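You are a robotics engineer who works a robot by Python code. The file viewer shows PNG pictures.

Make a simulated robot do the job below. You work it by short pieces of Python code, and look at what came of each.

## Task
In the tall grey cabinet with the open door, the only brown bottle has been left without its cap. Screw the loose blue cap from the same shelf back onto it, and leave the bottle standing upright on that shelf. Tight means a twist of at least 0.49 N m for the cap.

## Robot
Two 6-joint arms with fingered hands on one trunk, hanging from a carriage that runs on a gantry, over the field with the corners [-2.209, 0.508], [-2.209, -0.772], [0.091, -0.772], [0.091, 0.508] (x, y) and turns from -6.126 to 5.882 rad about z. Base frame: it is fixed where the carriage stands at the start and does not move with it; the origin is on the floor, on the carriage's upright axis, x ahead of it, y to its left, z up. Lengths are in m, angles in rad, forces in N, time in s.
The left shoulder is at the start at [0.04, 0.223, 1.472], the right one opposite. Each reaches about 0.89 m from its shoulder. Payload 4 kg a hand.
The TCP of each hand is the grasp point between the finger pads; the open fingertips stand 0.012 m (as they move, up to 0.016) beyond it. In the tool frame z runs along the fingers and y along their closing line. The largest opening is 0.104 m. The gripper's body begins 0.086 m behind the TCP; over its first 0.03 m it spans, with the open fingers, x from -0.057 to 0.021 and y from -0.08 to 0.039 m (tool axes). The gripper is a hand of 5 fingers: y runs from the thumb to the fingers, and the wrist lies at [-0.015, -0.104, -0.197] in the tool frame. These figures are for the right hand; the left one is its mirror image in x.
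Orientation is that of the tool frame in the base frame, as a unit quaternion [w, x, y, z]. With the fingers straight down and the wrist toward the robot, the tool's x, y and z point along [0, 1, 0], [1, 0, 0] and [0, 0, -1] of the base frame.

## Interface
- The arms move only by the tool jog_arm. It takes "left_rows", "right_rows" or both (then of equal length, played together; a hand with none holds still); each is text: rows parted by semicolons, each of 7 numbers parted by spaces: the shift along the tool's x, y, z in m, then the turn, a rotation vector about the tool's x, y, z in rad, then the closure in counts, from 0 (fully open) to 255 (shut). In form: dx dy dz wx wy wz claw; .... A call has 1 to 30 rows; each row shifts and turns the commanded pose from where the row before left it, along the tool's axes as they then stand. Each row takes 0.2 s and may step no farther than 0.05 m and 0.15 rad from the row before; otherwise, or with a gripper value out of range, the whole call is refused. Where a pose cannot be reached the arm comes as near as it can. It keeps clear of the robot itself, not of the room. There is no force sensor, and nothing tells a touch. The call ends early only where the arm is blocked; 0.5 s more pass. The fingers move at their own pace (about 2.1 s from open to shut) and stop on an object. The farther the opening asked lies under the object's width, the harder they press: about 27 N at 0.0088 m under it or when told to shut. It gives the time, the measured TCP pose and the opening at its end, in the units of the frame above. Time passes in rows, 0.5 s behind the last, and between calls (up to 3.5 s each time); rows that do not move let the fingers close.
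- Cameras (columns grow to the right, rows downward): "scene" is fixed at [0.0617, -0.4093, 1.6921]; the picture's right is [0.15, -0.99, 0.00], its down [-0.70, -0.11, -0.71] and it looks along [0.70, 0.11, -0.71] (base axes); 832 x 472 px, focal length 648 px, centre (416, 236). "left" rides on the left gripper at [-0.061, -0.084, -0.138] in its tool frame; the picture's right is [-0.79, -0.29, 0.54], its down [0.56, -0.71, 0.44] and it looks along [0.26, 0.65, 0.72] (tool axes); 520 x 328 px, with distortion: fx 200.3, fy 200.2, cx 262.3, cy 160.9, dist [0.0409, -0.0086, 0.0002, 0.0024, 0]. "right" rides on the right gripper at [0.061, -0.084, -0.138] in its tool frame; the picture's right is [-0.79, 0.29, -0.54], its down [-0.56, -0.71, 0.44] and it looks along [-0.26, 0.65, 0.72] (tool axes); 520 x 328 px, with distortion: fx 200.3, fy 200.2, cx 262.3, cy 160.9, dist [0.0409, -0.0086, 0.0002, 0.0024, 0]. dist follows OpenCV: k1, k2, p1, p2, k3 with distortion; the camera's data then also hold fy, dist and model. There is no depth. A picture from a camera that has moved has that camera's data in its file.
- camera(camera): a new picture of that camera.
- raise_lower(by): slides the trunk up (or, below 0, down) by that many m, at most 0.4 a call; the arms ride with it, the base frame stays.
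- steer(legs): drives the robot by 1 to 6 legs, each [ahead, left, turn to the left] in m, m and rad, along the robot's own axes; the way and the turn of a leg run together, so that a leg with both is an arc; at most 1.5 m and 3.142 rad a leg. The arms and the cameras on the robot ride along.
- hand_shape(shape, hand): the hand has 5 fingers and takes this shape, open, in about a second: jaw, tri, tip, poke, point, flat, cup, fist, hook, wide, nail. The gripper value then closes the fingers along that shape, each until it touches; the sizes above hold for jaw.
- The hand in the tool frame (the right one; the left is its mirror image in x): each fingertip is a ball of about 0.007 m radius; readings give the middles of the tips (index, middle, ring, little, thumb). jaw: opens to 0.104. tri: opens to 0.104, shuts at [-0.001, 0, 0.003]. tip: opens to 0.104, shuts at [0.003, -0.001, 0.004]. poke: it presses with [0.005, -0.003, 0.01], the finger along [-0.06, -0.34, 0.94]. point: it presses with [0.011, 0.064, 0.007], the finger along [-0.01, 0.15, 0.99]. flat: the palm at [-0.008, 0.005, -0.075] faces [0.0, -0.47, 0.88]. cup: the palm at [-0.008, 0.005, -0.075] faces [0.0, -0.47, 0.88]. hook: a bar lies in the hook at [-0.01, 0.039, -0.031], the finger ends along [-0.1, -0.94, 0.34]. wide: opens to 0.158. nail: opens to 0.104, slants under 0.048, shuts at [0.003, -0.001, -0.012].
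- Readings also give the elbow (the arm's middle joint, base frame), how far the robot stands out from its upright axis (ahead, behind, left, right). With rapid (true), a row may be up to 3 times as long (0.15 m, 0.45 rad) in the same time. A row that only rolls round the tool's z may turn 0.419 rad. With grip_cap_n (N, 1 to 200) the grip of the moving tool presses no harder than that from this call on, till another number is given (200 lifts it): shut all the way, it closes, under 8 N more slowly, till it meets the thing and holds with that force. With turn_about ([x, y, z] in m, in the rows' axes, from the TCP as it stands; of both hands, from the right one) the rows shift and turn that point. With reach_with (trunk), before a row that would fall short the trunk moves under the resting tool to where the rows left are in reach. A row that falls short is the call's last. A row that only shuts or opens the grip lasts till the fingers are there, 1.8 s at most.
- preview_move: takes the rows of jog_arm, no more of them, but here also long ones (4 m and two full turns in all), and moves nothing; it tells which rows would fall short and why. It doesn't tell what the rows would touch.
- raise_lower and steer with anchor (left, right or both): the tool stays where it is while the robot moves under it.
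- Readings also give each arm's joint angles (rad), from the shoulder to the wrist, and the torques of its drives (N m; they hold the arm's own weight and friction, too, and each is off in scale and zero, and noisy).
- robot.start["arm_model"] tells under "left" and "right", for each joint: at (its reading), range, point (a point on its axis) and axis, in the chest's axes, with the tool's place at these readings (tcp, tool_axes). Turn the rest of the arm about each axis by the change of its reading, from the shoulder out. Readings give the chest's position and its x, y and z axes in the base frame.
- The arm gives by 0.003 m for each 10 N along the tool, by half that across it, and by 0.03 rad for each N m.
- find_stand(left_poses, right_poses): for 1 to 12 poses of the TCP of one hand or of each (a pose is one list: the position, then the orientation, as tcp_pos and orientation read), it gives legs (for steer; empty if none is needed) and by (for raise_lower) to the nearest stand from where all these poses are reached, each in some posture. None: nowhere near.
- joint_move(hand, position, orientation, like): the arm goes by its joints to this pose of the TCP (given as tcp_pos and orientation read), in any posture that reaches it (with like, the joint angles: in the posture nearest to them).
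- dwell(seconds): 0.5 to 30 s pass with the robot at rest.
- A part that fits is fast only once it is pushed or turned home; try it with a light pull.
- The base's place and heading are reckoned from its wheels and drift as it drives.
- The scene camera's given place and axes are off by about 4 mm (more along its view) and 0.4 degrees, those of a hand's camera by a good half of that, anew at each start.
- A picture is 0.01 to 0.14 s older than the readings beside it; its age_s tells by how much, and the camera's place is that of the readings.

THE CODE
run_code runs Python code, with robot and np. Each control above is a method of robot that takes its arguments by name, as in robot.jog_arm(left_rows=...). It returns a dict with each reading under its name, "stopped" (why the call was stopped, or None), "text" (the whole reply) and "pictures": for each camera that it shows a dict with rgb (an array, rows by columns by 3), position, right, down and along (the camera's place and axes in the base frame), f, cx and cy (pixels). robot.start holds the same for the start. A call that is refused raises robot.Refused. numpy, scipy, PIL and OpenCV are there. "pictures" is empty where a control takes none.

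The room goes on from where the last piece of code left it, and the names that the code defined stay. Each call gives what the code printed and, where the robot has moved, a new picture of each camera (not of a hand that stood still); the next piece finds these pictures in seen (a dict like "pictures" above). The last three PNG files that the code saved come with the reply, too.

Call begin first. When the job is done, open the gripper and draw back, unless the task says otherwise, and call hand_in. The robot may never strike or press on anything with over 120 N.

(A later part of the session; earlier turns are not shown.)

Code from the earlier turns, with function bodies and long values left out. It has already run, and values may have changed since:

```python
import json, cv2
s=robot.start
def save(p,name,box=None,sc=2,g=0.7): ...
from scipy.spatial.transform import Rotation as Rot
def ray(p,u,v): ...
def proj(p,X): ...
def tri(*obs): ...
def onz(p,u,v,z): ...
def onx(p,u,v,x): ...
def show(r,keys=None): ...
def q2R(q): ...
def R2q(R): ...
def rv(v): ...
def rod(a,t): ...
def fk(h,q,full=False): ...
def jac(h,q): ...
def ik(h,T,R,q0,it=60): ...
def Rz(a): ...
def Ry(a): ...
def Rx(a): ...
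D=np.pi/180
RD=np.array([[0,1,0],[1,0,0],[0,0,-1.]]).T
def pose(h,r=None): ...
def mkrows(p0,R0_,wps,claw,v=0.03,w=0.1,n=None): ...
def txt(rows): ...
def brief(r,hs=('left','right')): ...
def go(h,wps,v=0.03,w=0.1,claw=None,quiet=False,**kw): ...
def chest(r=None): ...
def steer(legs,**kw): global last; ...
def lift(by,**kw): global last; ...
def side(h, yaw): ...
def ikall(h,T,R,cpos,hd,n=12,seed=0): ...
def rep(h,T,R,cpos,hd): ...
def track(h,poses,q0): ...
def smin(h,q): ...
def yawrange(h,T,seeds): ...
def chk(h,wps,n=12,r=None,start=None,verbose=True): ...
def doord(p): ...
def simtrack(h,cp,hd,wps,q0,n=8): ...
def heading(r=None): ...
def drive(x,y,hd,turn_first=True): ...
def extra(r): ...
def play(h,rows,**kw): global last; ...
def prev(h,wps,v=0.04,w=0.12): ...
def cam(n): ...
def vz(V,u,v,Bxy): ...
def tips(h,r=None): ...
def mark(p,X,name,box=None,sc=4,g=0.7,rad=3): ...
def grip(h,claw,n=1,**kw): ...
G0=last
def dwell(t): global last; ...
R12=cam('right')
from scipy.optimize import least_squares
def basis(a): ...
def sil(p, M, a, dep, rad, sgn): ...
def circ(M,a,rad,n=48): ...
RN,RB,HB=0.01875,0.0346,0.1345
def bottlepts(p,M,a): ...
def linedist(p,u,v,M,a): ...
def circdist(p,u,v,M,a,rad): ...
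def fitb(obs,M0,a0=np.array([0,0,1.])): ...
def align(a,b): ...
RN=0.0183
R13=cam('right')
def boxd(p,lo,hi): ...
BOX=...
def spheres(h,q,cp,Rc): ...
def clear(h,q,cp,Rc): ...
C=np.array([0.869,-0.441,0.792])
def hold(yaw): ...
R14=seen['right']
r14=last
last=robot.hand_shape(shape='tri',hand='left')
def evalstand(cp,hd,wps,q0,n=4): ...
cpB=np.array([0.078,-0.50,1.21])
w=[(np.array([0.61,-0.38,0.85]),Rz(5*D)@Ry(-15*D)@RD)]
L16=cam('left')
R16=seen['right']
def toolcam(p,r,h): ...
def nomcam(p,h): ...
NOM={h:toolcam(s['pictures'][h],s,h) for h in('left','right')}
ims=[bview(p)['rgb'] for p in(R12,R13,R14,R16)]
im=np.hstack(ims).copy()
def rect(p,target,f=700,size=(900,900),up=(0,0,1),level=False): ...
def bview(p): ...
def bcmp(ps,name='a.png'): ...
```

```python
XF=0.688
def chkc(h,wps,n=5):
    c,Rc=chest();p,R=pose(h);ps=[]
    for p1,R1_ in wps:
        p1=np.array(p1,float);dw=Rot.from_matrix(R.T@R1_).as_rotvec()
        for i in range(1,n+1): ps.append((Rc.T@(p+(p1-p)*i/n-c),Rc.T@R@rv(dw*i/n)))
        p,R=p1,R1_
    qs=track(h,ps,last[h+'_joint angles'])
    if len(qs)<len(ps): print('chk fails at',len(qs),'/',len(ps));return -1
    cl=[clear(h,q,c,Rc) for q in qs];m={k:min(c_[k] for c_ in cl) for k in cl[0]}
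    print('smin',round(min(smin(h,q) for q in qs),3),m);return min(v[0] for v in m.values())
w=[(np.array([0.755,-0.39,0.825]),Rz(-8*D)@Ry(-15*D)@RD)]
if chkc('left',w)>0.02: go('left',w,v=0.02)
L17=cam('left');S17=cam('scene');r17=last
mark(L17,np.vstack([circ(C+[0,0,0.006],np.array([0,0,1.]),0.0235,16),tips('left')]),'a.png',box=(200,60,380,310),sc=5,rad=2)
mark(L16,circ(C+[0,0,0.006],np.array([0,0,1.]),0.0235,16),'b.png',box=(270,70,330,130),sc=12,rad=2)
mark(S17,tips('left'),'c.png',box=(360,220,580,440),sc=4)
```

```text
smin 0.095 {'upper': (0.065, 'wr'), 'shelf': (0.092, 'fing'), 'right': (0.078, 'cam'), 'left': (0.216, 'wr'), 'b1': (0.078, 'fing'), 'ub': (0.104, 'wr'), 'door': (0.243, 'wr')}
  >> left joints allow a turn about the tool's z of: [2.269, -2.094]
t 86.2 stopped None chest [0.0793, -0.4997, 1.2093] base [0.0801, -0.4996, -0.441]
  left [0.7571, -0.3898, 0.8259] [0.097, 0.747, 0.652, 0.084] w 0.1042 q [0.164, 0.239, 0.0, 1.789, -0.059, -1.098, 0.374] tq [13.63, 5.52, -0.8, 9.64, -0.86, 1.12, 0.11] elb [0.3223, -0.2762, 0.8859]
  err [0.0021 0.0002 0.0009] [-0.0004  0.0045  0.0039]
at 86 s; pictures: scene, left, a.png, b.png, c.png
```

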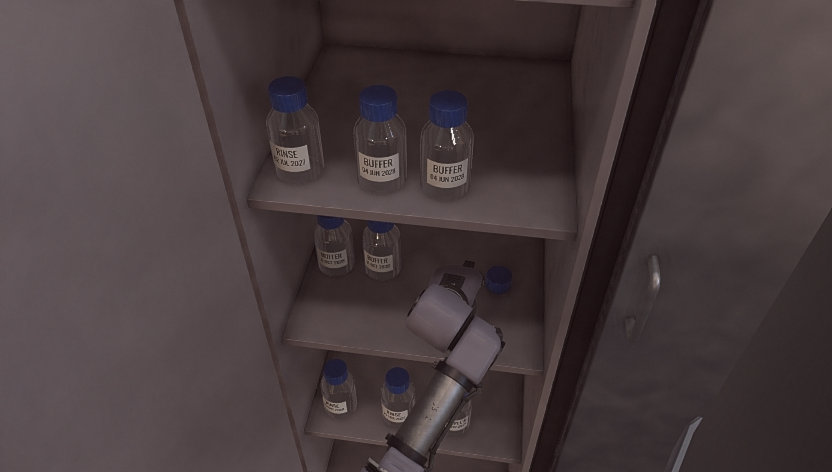

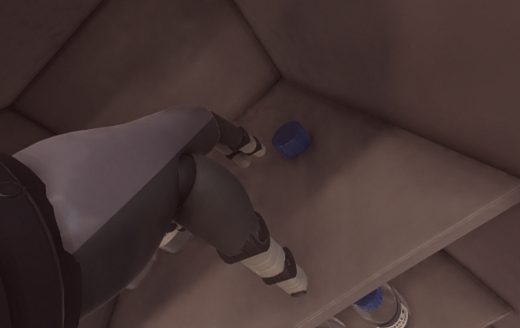

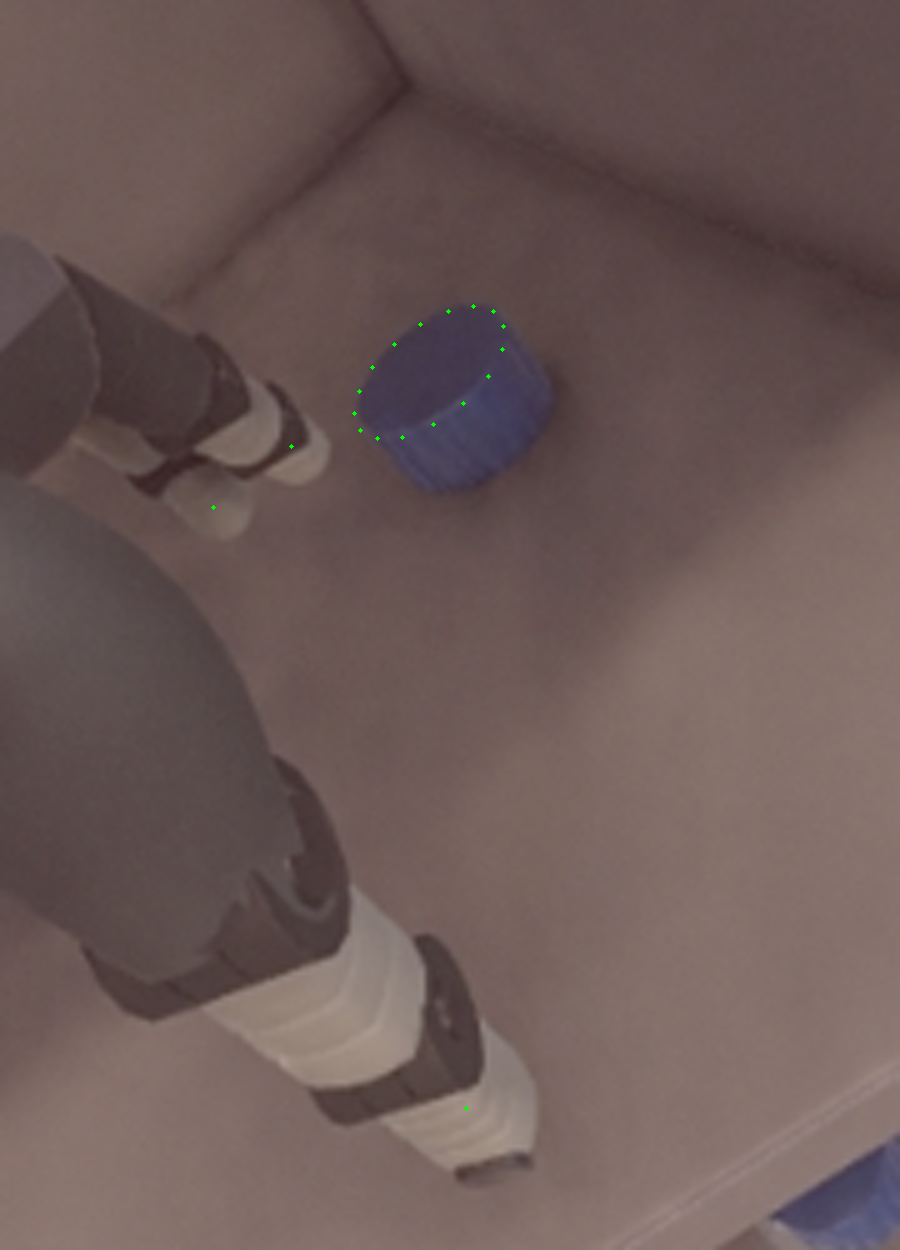

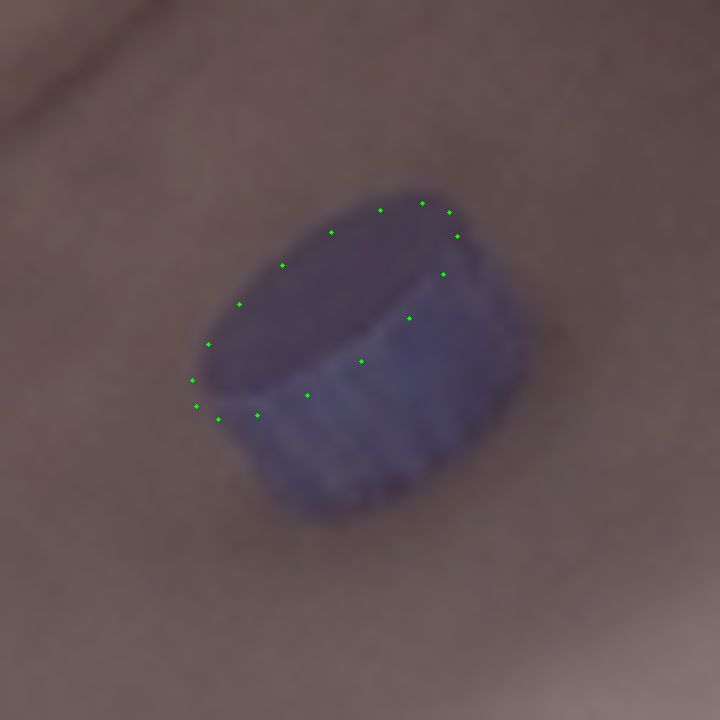

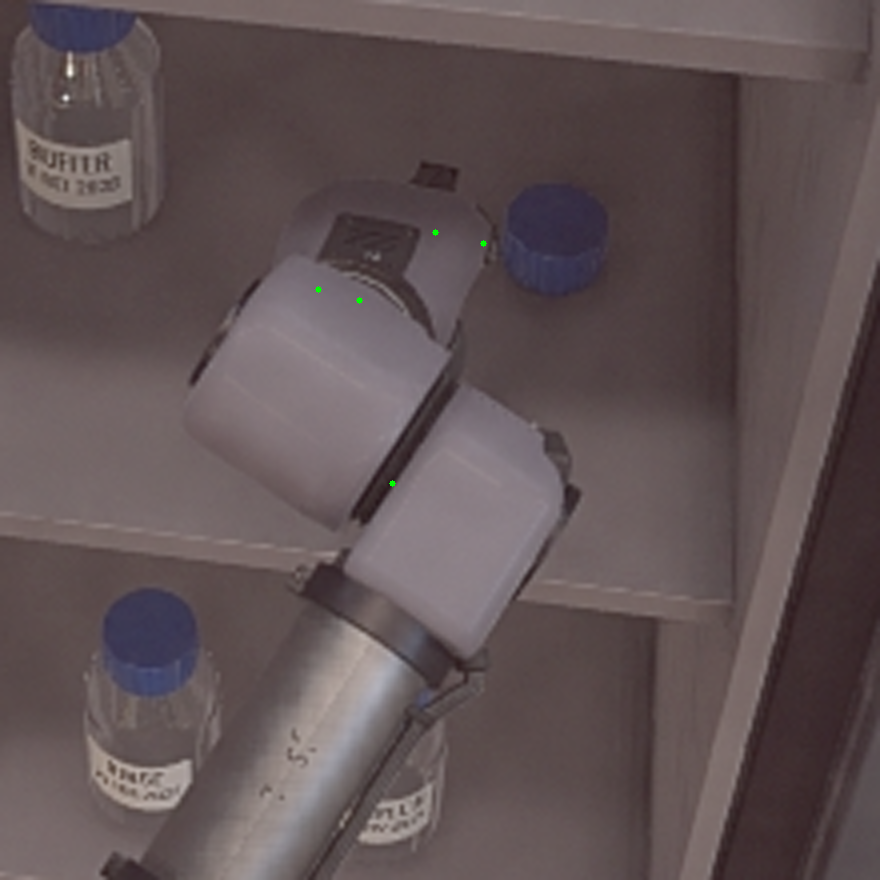

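```python
Rcap=Rz(-27*D)@RD;Rapp=Rz(-27*D)@Ry(-15*D)@RD
w=[(C+[-0.06,0.025,0.028],Rapp),(C+[-0.003,0.002,0.022],Rapp),(C+[0,0,0.007],Rcap)]
if chkc('left',w)>0.02: go('left',w,v=0.015,w=0.06)
L18=cam('left');S18=cam('scene');r18=last
up=np.array([0,0,1.])
mark(L18,np.vstack([circ(C+[0,0,0.006],up,0.0235,16),circ(C+[0,0,-0.019],up,0.0235,16),tips('left')]),'a.png',box=(170,100,380,320),sc=5,rad=2)
mark(S18,tips('left'),'c.png',box=(360,180,600,440),sc=4)
```

```text
smin 0.086 {'upper': (0.026, 'fork'), 'shelf': (0.052, 'fing'), 'right': (0.033, 'fing'), 'left': (0.19, 'wr'), 'b1': (0.083, 'fing'), 'ub': (0.051, 'wr'), 'door': (0.217, 'wr')}
  >> left joints allow a turn about the tool's z of: [0.524, -1.396]
t 89.9 stopped None chest [0.0792, -0.4996, 1.2093] base [0.0801, -0.4996, -0.441]
  left [0.8688, -0.4412, 0.7982] [0.001, 0.854, 0.52, 0.003] w 0.1042 q [0.733, 0.225, 0.0, 0.995, 0.279, -1.096, -0.183] tq [22.75, 4.05, -0.96, 10.17, -0.6, 0.93, 0.11] elb [0.4623, -0.35, 0.9801]
  err [-0.0002 -0.0002 -0.0008] [ 0.0014 -0.0062 -0.0057]
at 90 s; pictures: scene, left, a.png, c.png
```

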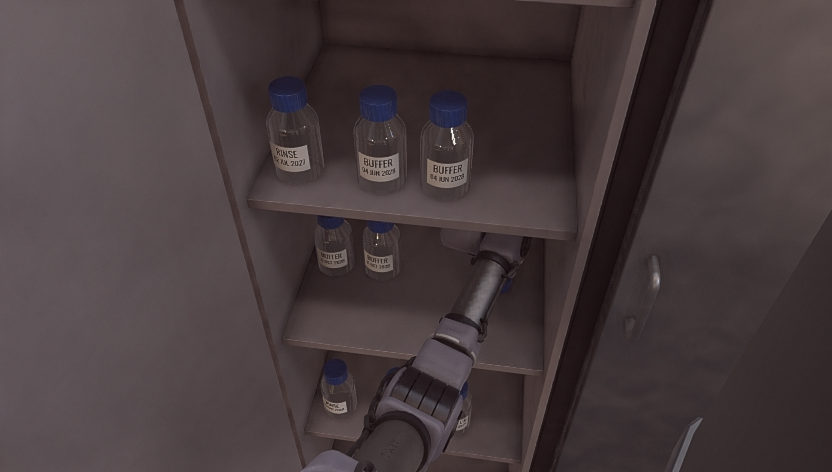

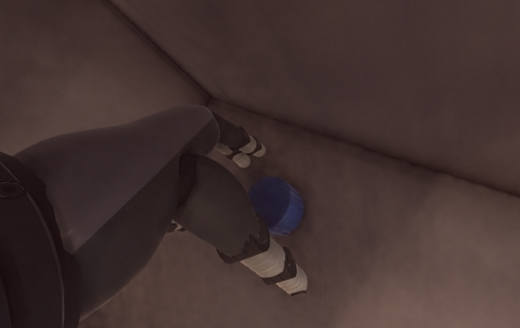

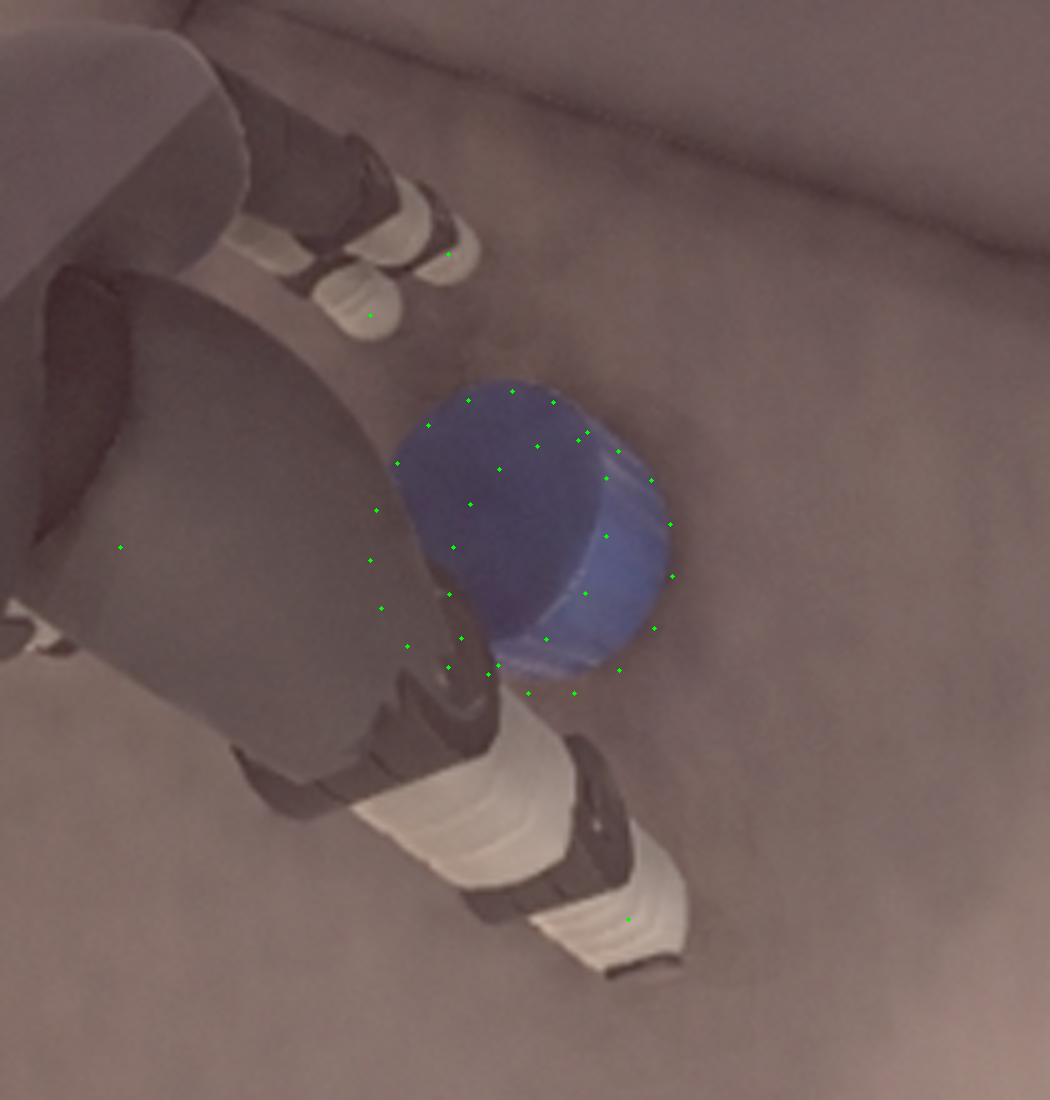

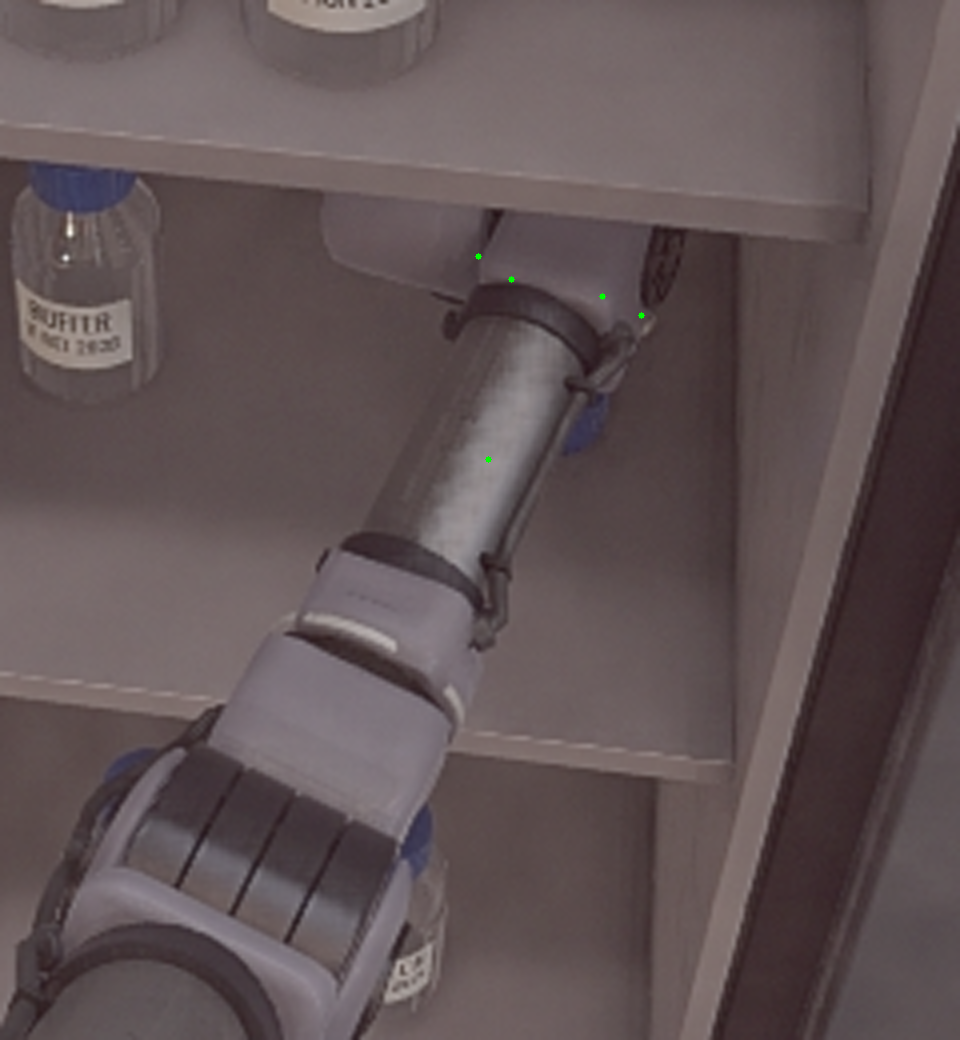

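```python
T0=C+[0,0,0.006]
ob=[(L16,*(proj(L16,T0)[0]+[0.6,-1.2])),(L17,*(proj(L17,T0)[0]+[0,0])),(L18,*(proj(L18,T0)[0]+[-1,-2.6]))]
print(tri(*ob),tri(*ob[1:]),onz(*ob[2],0.798))
Ct=onz(*ob[2],0.798)
Cg=np.r_[Ct[:2],0.792]
go('left',[(Cg,Rcap)],v=0.005)
grip('left',110)
L19=cam('left')
mark(L19,np.vstack([circ(Ct,up,0.0235,16),circ(Ct+[0,0,-0.025],up,0.0235,16),tips('left')]),'a.png',box=(170,100,380,320),sc=5,rad=2)
```

```text
(array([ 0.8718, -0.442 ,  0.7973]), [0.0011, 0.0012, 0.0001]) (array([ 0.8737, -0.4415,  0.7951]), [0.0004, 0.0004]) [ 0.8714 -0.4422  0.798 ]
  >> left joints allow a turn about the tool's z of: [0.524, -1.222]
t 90.8 stopped None chest [0.0792, -0.4995, 1.2093] base [0.0801, -0.4996, -0.441]
  left [0.8705, -0.443, 0.7923] [-0.002, 0.852, 0.524, -0.002] w 0.1042 q [0.744, 0.222, 0.0, 0.956, 0.276, -1.077, -0.182] tq [23.01, 3.89, -0.64, 10.41, -0.58, 0.92, 0.06] elb [0.466, -0.3537, 0.986]
  err [-0.0009 -0.0008  0.0003] [0.0013 0.0055 0.0032]
  >> left joints allow a turn about the tool's z of: [0.524, -1.222]
t 92.5 stopped None chest [0.0793, -0.4996, 1.2093] base [0.0801, -0.4996, -0.441]
  left [0.8706, -0.4432, 0.7925] [-0.002, 0.852, 0.524, -0.002] w 0.0588 q [0.744, 0.222, 0.0, 0.956, 0.276, -1.077, -0.182] tq [23.37, 4.46, -1.07, 10.02, -0.54, 0.88, 0.03] elb [0.466, -0.3537, 0.986]
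  tips [[-0.009, 0.0369, 0.005], [0.0096, 0.0363, 0.0045], [0.0257, -0.007, -0.0546], [0.0417, -0.0101, -0.0624], [0.0004, -0.0372, 0.0029]]
at 93 s; pictures: scene, left, a.png
```

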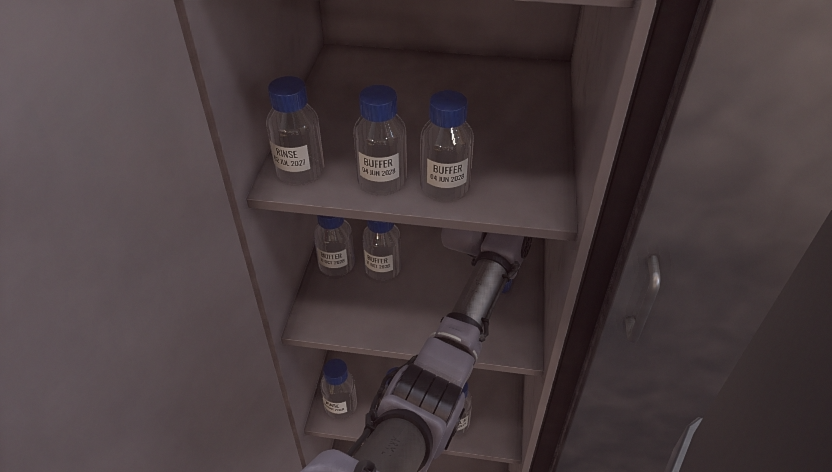

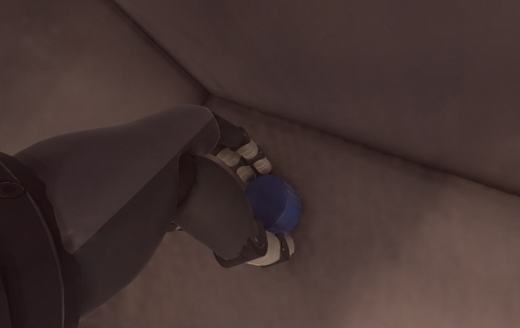

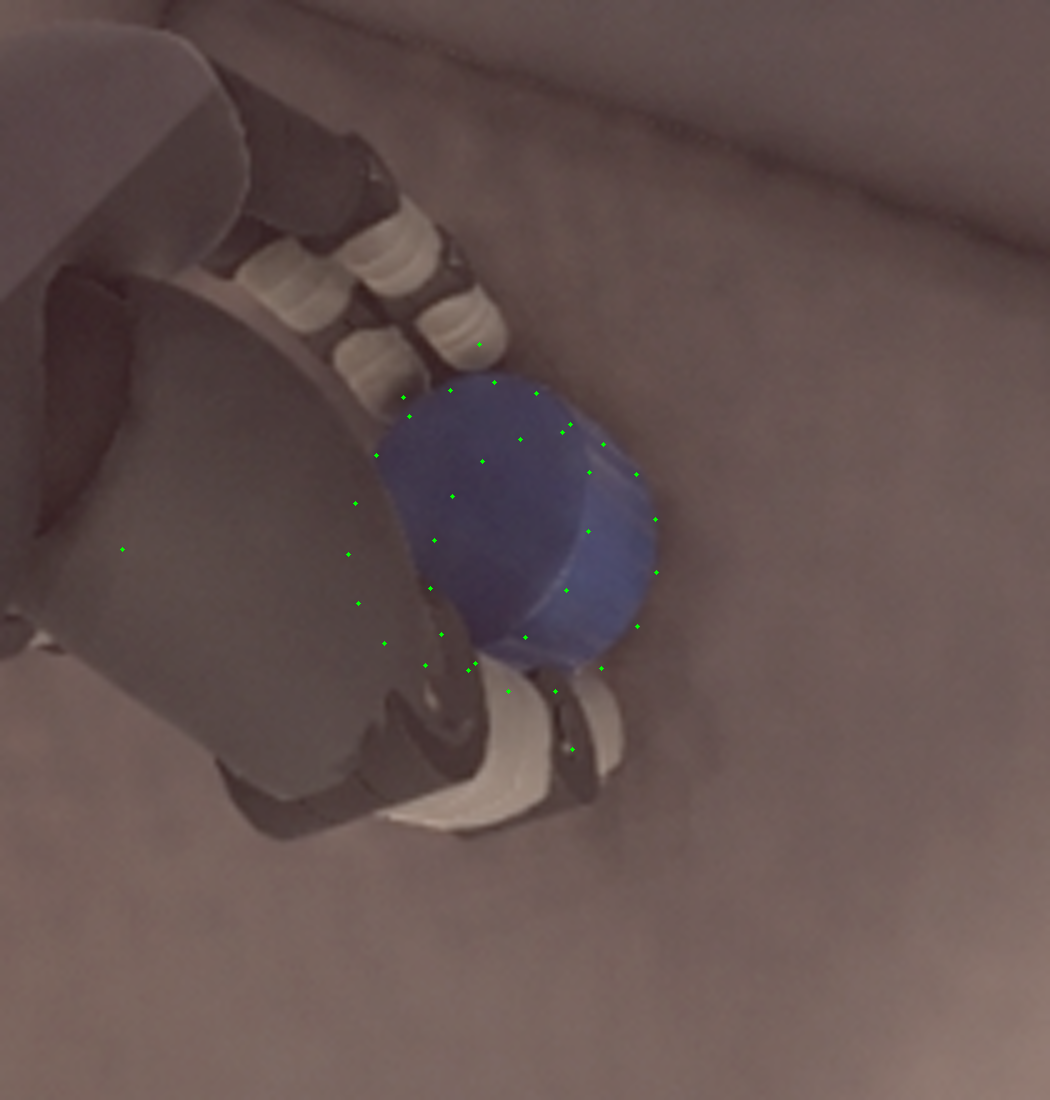

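```python
go('left',[(np.array([0.8725,-0.4422,0.790]),Rcap)],v=0.005)
grip('left',255,n=2,grip_cap_n=6)
L20=cam('left')
grip('left',255,n=1,grip_cap_n=15)
L21=cam('left');r21=last
mark(L20,tips('left'),'a.png',box=(190,120,340,290),sc=6,rad=2)
mark(L21,tips('left'),'b.png',box=(190,120,340,290),sc=6,rad=2)
```

```text
>> left joints allow a turn about the tool's z of: [0.524, -1.222]
t 93.5 stopped None chest [0.0798, -0.4995, 1.2101] base [0.0801, -0.4996, -0.441]
  left [0.8738, -0.4418, 0.7899] [0.003, 0.852, 0.523, 0.001] w 0.0589 q [0.749, 0.225, 0.0, 0.937, 0.283, -1.054, -0.19] tq [23.63, 3.91, -0.73, 9.67, -0.57, 0.79, 0.04] elb [0.4701, -0.3542, 0.983]
  err [ 0.0013  0.0004 -0.0001] [-0.0041 -0.0048  0.0015]
  >> left joints allow a turn about the tool's z of: [0.524, -1.222]
t 95.0 stopped None chest [0.0797, -0.4994, 1.2101] base [0.0801, -0.4996, -0.441]
  left [0.8733, -0.4415, 0.7895] [0.003, 0.852, 0.524, 0.001] w 0.0395 q [0.747, 0.225, 0.0, 0.939, 0.283, -1.056, -0.188] tq [23.5, 4.7, -0.9, 9.88, -0.54, 0.87, 0.04] elb [0.4701, -0.3542, 0.983]
  tips [[-0.0079, 0.0274, 0.0046], [0.01, 0.0262, 0.0039], [0.0256, -0.0064, -0.0593], [0.0419, -0.0095, -0.0648], [0.0001, -0.0287, 0.0034]]
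  >> left joints allow a turn about the tool's z of: [0.524, -1.222]
t 95.7 stopped None chest [0.0796, -0.4994, 1.2101] base [0.0801, -0.4996, -0.441]
  left [0.8719, -0.4416, 0.7886] [0.003, 0.852, 0.524, 0.001] w 0.038 q [0.747, 0.225, 0.0, 0.939, 0.283, -1.056, -0.188] tq [23.5, 4.41, -0.81, 10.07, -0.53, 0.93, 0.05] elb [0.4701, -0.3542, 0.983]
  tips [[-0.0079, 0.0274, 0.0046], [0.01, 0.0262, 0.0039], [0.027, -0.006, -0.065], [0.0421, -0.0081, -0.0693], [-0.0003, -0.0281, 0.0032]]
at 96 s; pictures: scene, left, a.png, b.png
```

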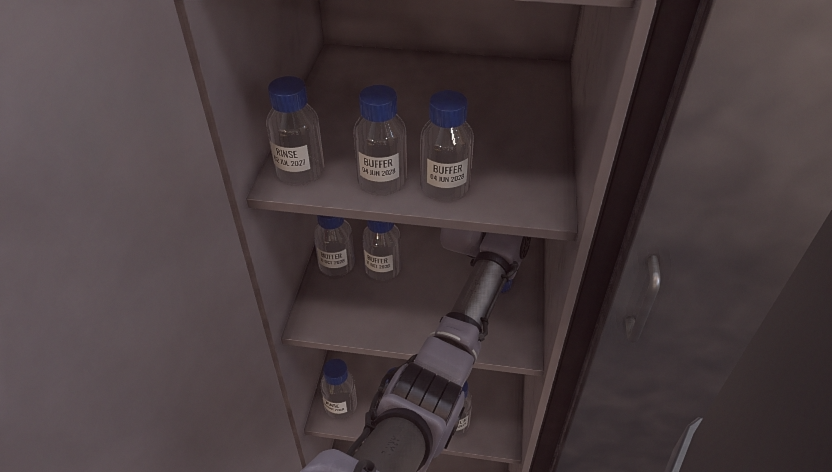

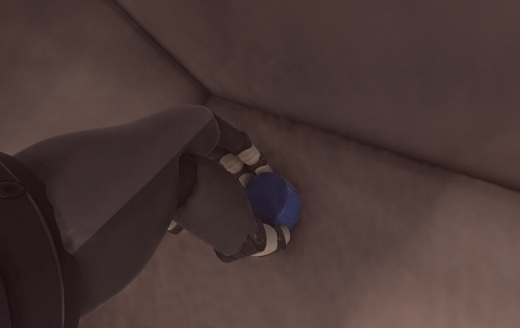

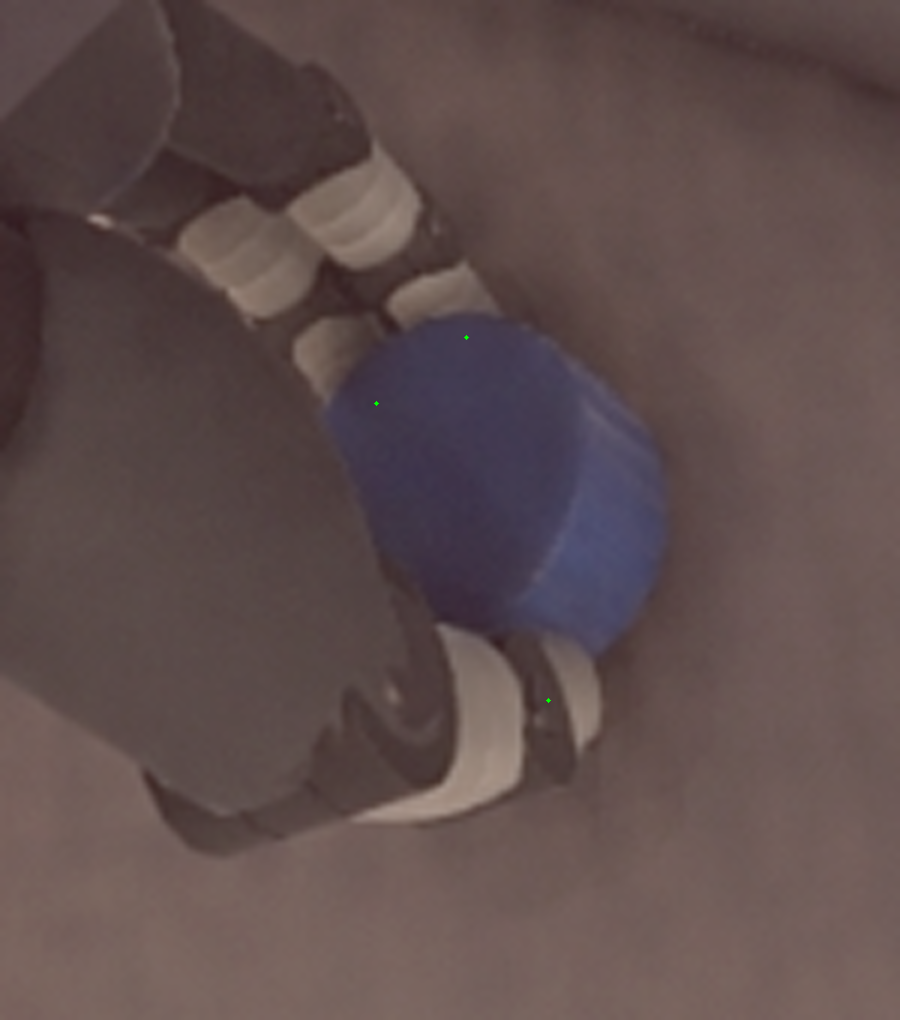

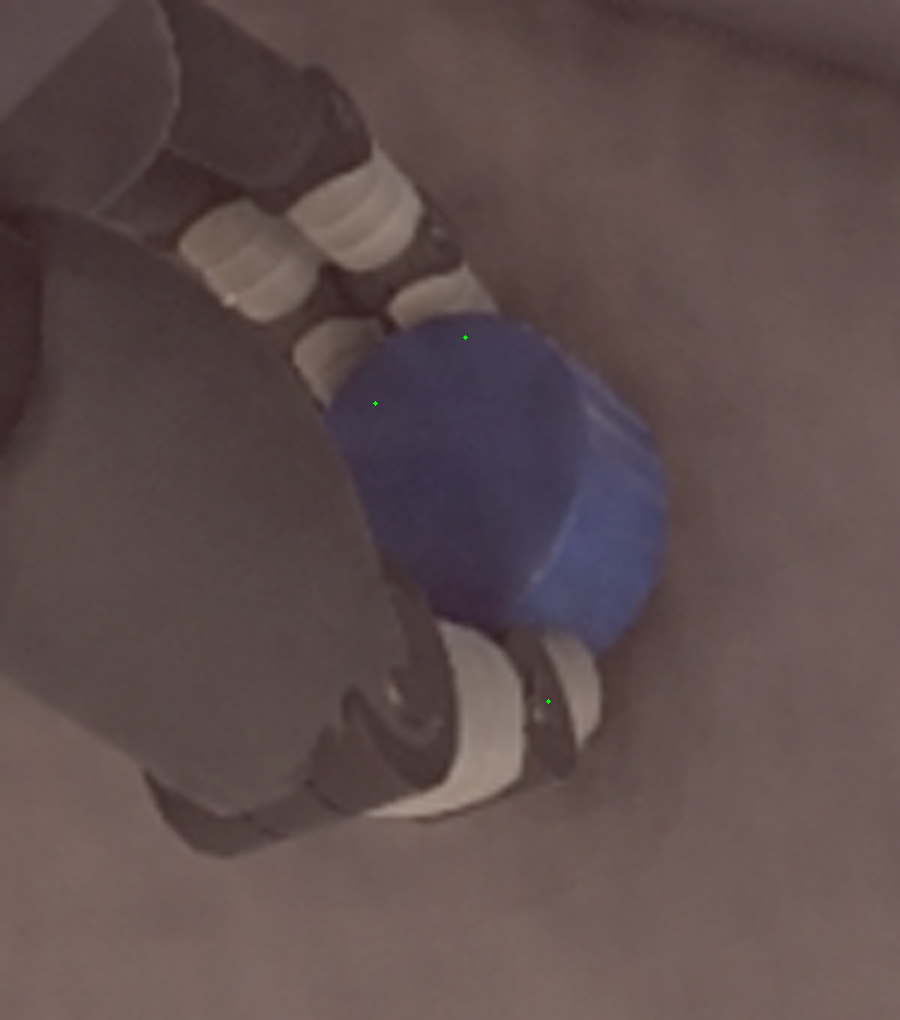

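```python
w=[(np.array([0.872,-0.4418,0.797]),Rcap),(np.array([0.85,-0.432,0.815]),Rapp),(np.array([0.76,-0.41,0.825]),Rapp)]
if chkc('left',w)>0.02: go('left',w,v=0.012,w=0.06)
print(last['left_fingertips'])
L22=cam('left');R22=cam('right')
mark(L22,tips('left'),'b.png',box=(190,120,340,290),sc=6,rad=2)
bcmp((R12,R14,R16,R22));print(last['right_gripper_width'])
```

```text
smin 0.082 {'upper': (0.028, 'fork'), 'shelf': (0.044, 'fing'), 'right': (0.032, 'fing'), 'left': (0.186, 'wr'), 'b1': (0.089, 'wr'), 'ub': (0.053, 'wr'), 'door': (0.213, 'wr')}
  >> left joints allow a turn about the tool's z of: [2.094, -2.443]
t 99.0 stopped None chest [0.0796, -0.4994, 1.2101] base [0.08, -0.4996, -0.441]
  left [0.7612, -0.4085, 0.8251] [0.11, 0.846, 0.518, 0.068] w 0.0379 q [0.182, 0.353, 0.0, 1.789, 0.335, -1.049, 0.045] tq [14.79, 6.65, -0.9, 10.28, -0.7, 1.13, 0.08] elb [0.3399, -0.2455, 0.8954]
  err [0.0012 0.0015 0.0001] [ 0.0021  0.0018 -0.0006]
[[-0.0089, 0.0255, 0.0038], [0.01, 0.0262, 0.0039], [0.0268, -0.0052, -0.0654], [0.0422, -0.0067, -0.0702], [-0.0003, -0.0281, 0.0032]]
0.0455
at 99 s; pictures: scene, left, b.png, a.png
```

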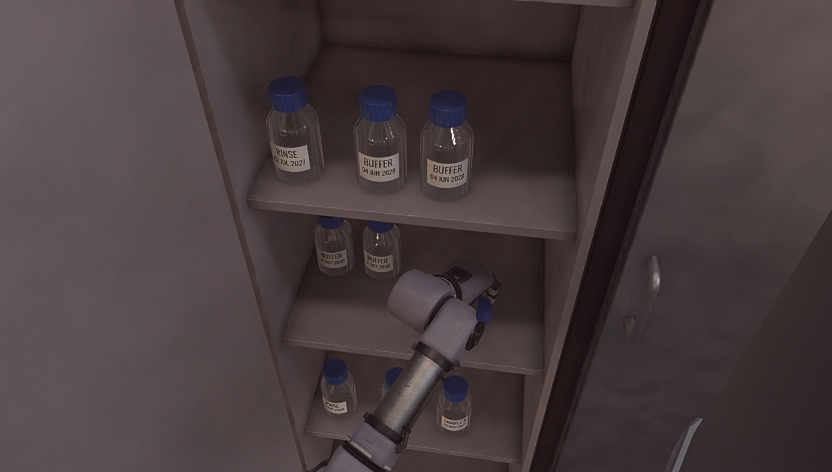

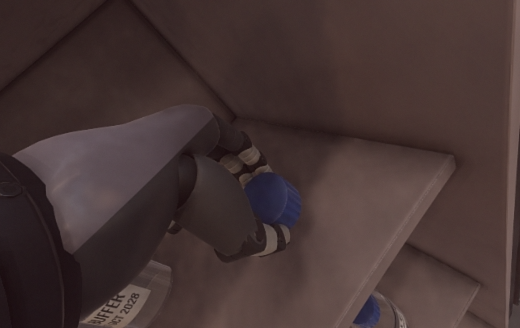

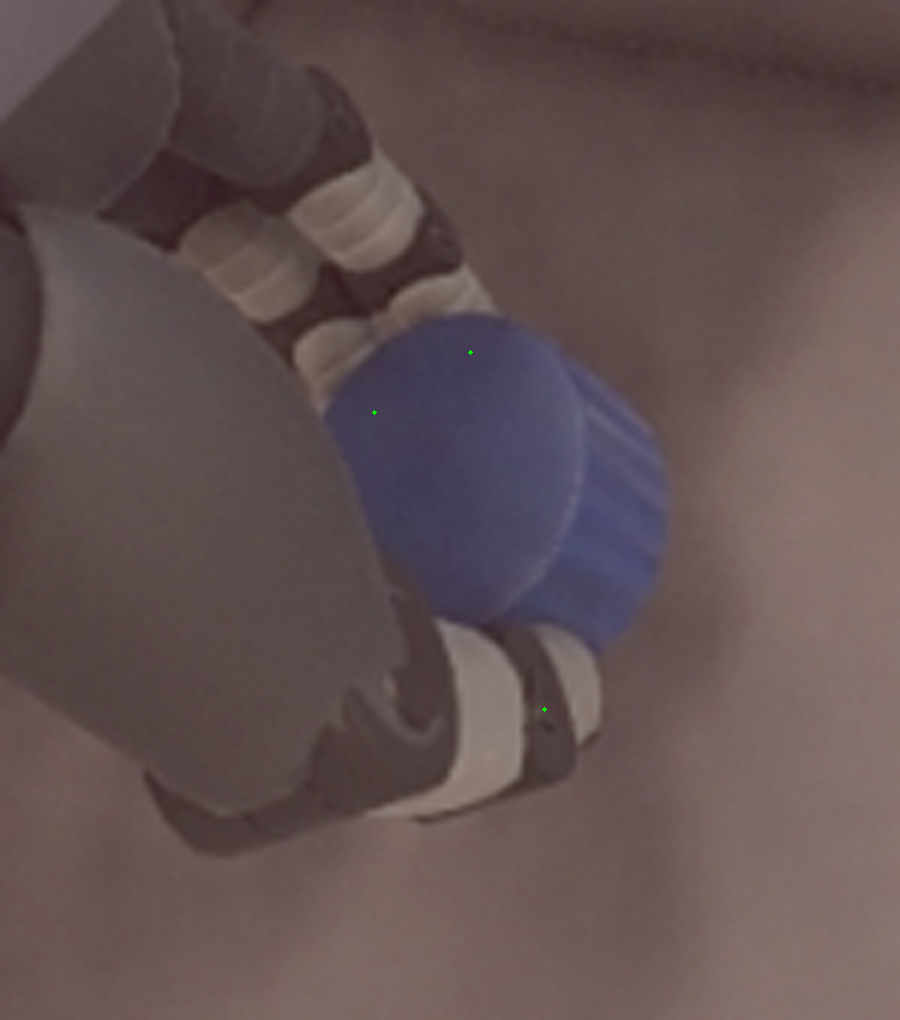

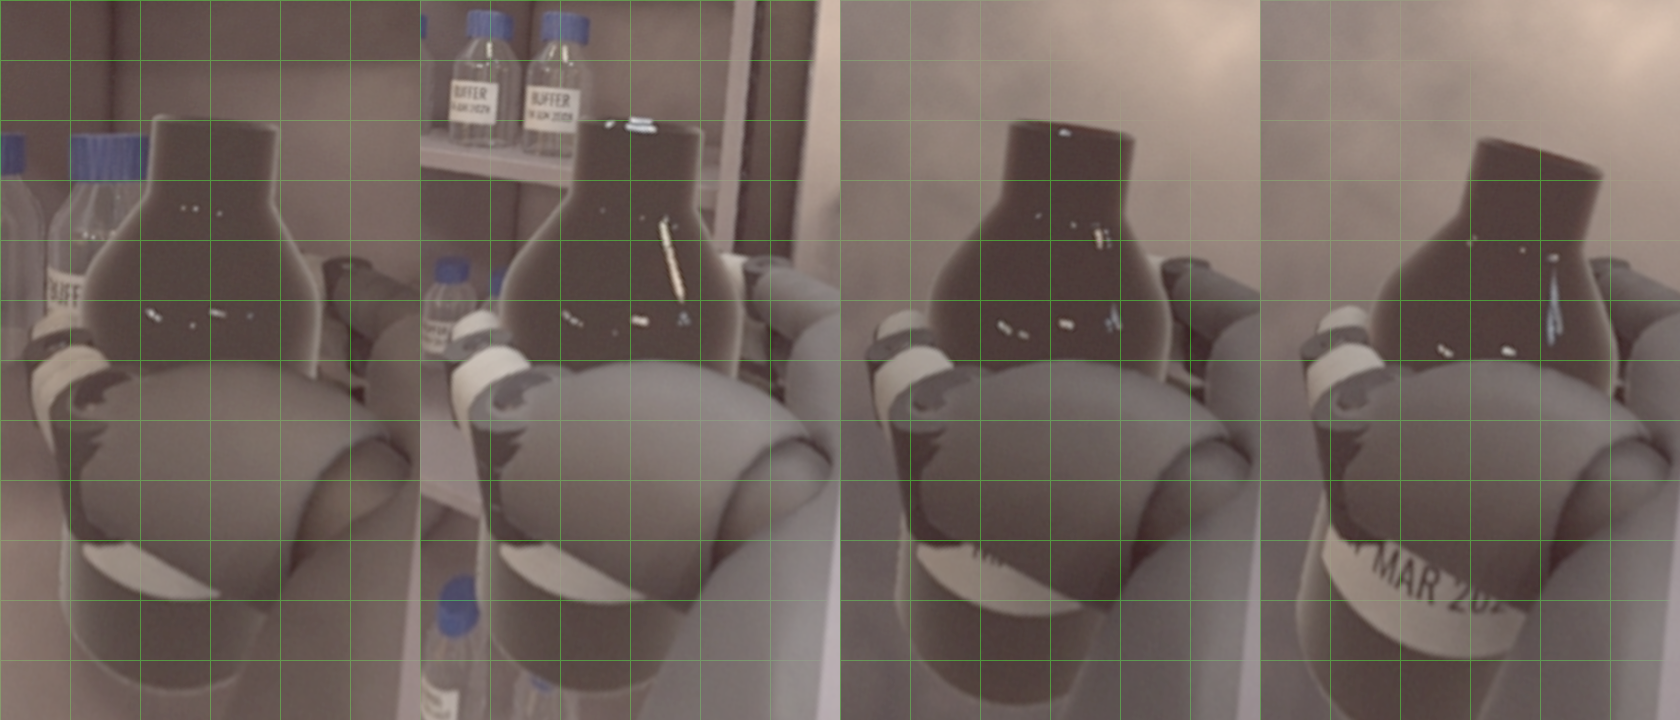

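```python
for r_ in(G0,r14,r17,r18,r21,last):
    print(r_['time'],r_['right_gripper_width'],r_['right_fingertips'],r_['right_joint torques'])
print(last['right_tcp_pos'],last['right_orientation'],last['right_joint angles'],last['chest position'],heading()/D)
Vb=bview(R22)
print(Vb['position'],Vb['cx'],Vb['cy'])
big=rect(nomcam(R22,'right'),[-0.008,0,-0.02],f=750,size=(800,1100),up=(1,0,0),level=True);save(big,'a.png',sc=1,g=0.6)
```

```text
46.7 0.0539 [[0.0091, 0.0364, 0.0037], [-0.0108, 0.0357, 0.0041], [-0.0285, 0.0371, 0.0006], [-0.0507, 0.0383, -0.0122], [0.001, -0.0366, 0.003]] [18.82, 1.71, 0.28, 6.78, -1.02, 0.97, 0.07]
64.2 0.0496 [[0.0093, 0.0335, 0.004], [-0.0104, 0.0345, 0.0039], [-0.0296, 0.0343, -0.0007], [-0.0515, 0.0388, -0.0121], [0.0006, -0.0342, 0.0028]] [15.15, 1.7, 0.32, 6.47, -0.8, 1.46, -0.01]
86.2 0.0476 [[0.0076, 0.0333, 0.0038], [-0.0102, 0.032, 0.0033], [-0.0296, 0.0343, -0.0007], [-0.0503, 0.0347, -0.0135], [0.0012, -0.0328, 0.001]] [8.74, 4.32, 0.16, 8.69, 0.35, 0.9, -0.01]
89.9 0.0458 [[0.0081, 0.0312, 0.004], [-0.0098, 0.0308, 0.0028], [-0.0286, 0.0333, -0.0006], [-0.0495, 0.0345, -0.0126], [0.0004, -0.0275, 0.0004]] [8.42, 4.3, 0.19, 8.74, 0.29, 0.89, -0.01]
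95.7 0.0453 [[0.0079, 0.0311, 0.0037], [-0.0099, 0.0304, 0.0026], [-0.0288, 0.0311, 0.0], [-0.0501, 0.0326, -0.0149], [0.0003, -0.0273, 0.0012]] [8.66, 3.73, 0.3, 8.64, 0.2, 0.94, 0.0]
99.0 0.0455 [[0.0079, 0.0311, 0.0037], [-0.0099, 0.0304, 0.0026], [-0.0288, 0.0311, 0.0], [-0.0498, 0.0326, -0.0128], [0.0003, -0.0273, 0.0012]] [8.13, 3.19, 0.24, 8.82, 0.13, 0.98, 0.04]
[0.4696, -0.8475, 0.9113] [-0.273, 0.658, 0.324, 0.622] [-0.131, 0.267, 0.0, 2.07, 1.272, -0.644, 0.585] [0.0796, -0.4994, 1.2101] -24.99404716800186
[ 0.0605 -0.0844 -0.1384] 210.0 124.44714998035016
at 99 s; pictures: a.png
```

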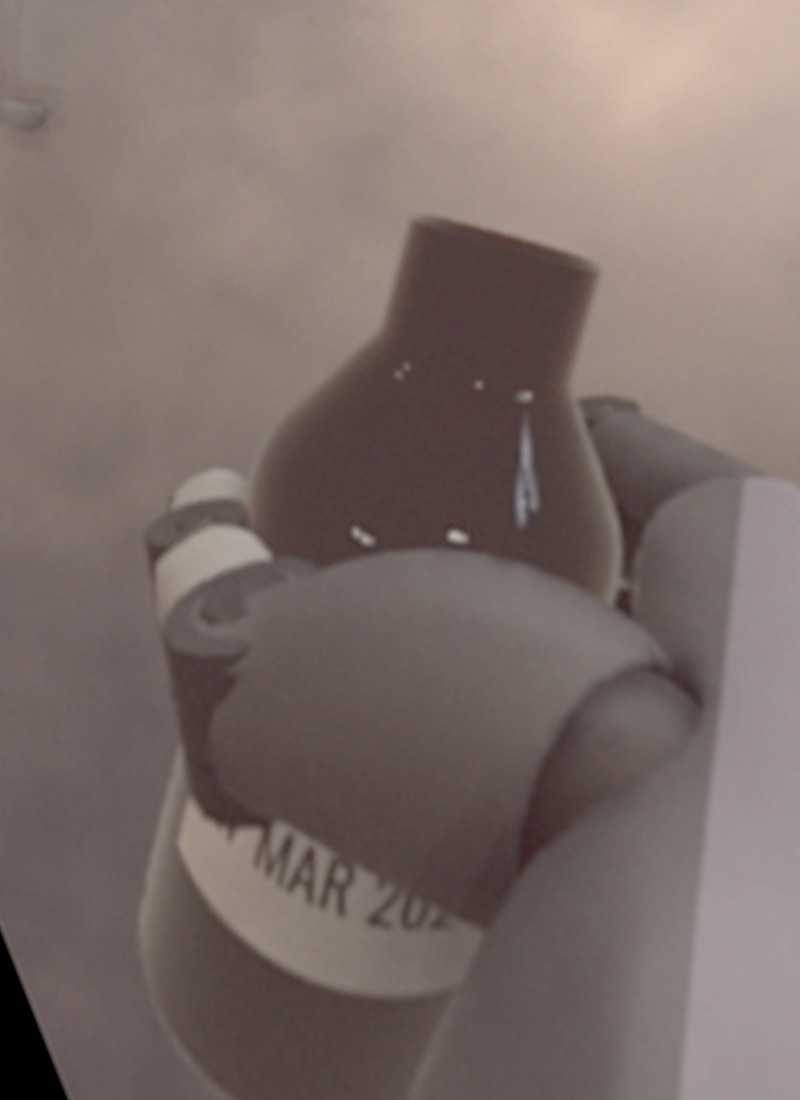

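```python
def fitb(obs,M0,a0=np.array([0,0,1.])):
    a0=np.array(a0,float)/np.linalg.norm(a0);e1,e2=basis(a0);M0=np.array(M0,float)
    def un(x):
        a=a0+x[3]*e1+x[4]*e2;return M0+x[:3],a/np.linalg.norm(a)
    def f(x):
        M,a=un(x);r=[]
        for p,kind,pts,wt in obs:
            for u,v in pts:
                if kind=='neck': r.append(wt*(linedist(p,u,v,M,a)-RN))
                elif kind=='body': r.append(wt*(linedist(p,u,v,M,a)-RB))
                elif kind=='rim': r.append(wt*circdist(p,u,v,M,a,RN))
                elif kind=='base': r.append(wt*circdist(p,u,v,M-HB*a,a,RB-0.001))
                elif kind=='top':
                    o,d=ray(p,u,v);e=(M-o)-d*((M-o)@d);r.extend(wt*e)
        return np.array(r)*1000
    s_=least_squares(f,np.zeros(5),x_scale=[.001]*3+[.01]*2,jac='3-point')
    M,a=un(s_.x);print('M',M.round(4),'a',a.round(3),'rms',np.sqrt(np.mean(s_.fun**2)).round(2));return M,a
MT,aT=fitb([(big,'neck',[(409,228),(385,322),(600,275),(571,380)],1),(big,'body',[(178,745),(141,900),(621,575),(615,605)],1),(big,'top',[(505,243)],1)],[0.05,0.01,-0.035],[1,0.15,-0.2])
mark(big,bottlepts(big,MT,aT),'a.png',sc=1,g=0.6)
def holdR(yaw,aT):
    R=side('right',yaw);return align(R@aT,up)@R
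baseT=MT-HB*aT;print('base in tool',baseT.round(4))
def tcp_for_base(Bb,R): return np.array(Bb)-R@baseT
BOXs=dict(BOX)
res=[]
for cx in(0.03,0.085):
 for cy in(-0.40,-0.45,-0.5):
  for hd in(0,10,20):
   for yaw in(60,70,80):
    for by in(-0.33,-0.38):
     cp=np.array([cx,cy,1.21]);Rc=Rz(hd*D);R=holdR(yaw*D,aT);T=tcp_for_base([0.745,by,0.772],R)
     q,e,er=ik('right',Rc.T@(T-cp),Rc.T@R,[0.3,-0.1,0,1.3,1.2,-0.6,0.5],it=30)
     if e<1e-3:
        cl=clear('right',q,cp,Rc);res.append((round(smin('right',q),3),cx,cy,hd,yaw,by,q.round(2).tolist(),cl['right'],cl['shelf']))
res.sort(key=lambda t:-t[0])
for t in [t for t in res if t[7][0]>0.025][:12]: print(t)
```

```text
M [ 0.0517  0.0147 -0.0337] a [ 0.966  0.221 -0.135] rms 0.2
base in tool [-0.0782 -0.015  -0.0156]
(np.float64(0.038), 0.085, -0.4, 0, 70, -0.33, [0.41, -0.34, 0.0, 1.16, 1.29, -0.45, -0.28], (0.055, 'fork'), (0.031, 'hand'))
(np.float64(0.037), 0.085, -0.4, 10, 70, -0.33, [0.3, -0.21, 0.0, 1.36, 1.18, -0.37, -0.05], (0.053, 'wr'), (0.031, 'hand'))
(np.float64(0.032), 0.085, -0.4, 0, 60, -0.38, [0.32, -0.33, 0.0, 1.29, 1.16, -0.31, -0.16], (0.045, 'ring'), (0.031, 'hand'))
(np.float64(0.032), 0.085, -0.4, 20, 70, -0.33, [0.19, -0.07, 0.0, 1.52, 1.04, -0.25, 0.23], (0.051, 'wr'), (0.031, 'hand'))
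(np.float64(0.031), 0.085, -0.45, 10, 70, -0.33, [0.35, -0.29, 0.0, 1.26, 1.2, -0.32, -0.15], (0.055, 'wr'), (0.031, 'hand'))
(np.float64(0.03), 0.085, -0.4, 10, 60, -0.38, [0.23, -0.21, 0.0, 1.45, 0.96, -0.22, 0.15], (0.045, 'ring'), (0.031, 'hand'))
(np.float64(0.029), 0.085, -0.45, 0, 70, -0.33, [0.46, -0.4, 0.0, 1.03, 1.38, -0.38, -0.43], (0.047, 'fork'), (0.031, 'hand'))
(np.float64(0.029), 0.085, -0.45, 20, 70, -0.33, [0.25, -0.17, 0.0, 1.44, 1.0, -0.23, 0.16], (0.051, 'wr'), (0.031, 'hand'))
(np.float64(0.026), 0.03, -0.4, 10, 70, -0.33, [0.5, -0.13, 0.0, 1.08, 1.49, -0.34, -0.28], (0.055, 'fork'), (0.031, 'hand'))
(np.float64(0.025), 0.085, -0.4, 10, 60, -0.33, [0.27, -0.3, 0.0, 1.37, 0.97, -0.18, 0.05], (0.087, 'wr'), (0.031, 'hand'))
(np.float64(0.025), 0.085, -0.45, 10, 60, -0.38, [0.27, -0.3, 0.0, 1.37, 0.97, -0.18, 0.05], (0.045, 'ring'), (0.031, 'hand'))
(np.float64(0.024), 0.03, -0.4, 20, 70, -0.33, [0.36, 0.01, 0.0, 1.31, 1.3, -0.24, 0.04], (0.053, 'wr'), (0.031, 'hand'))
at 99 s; pictures: a.png
```

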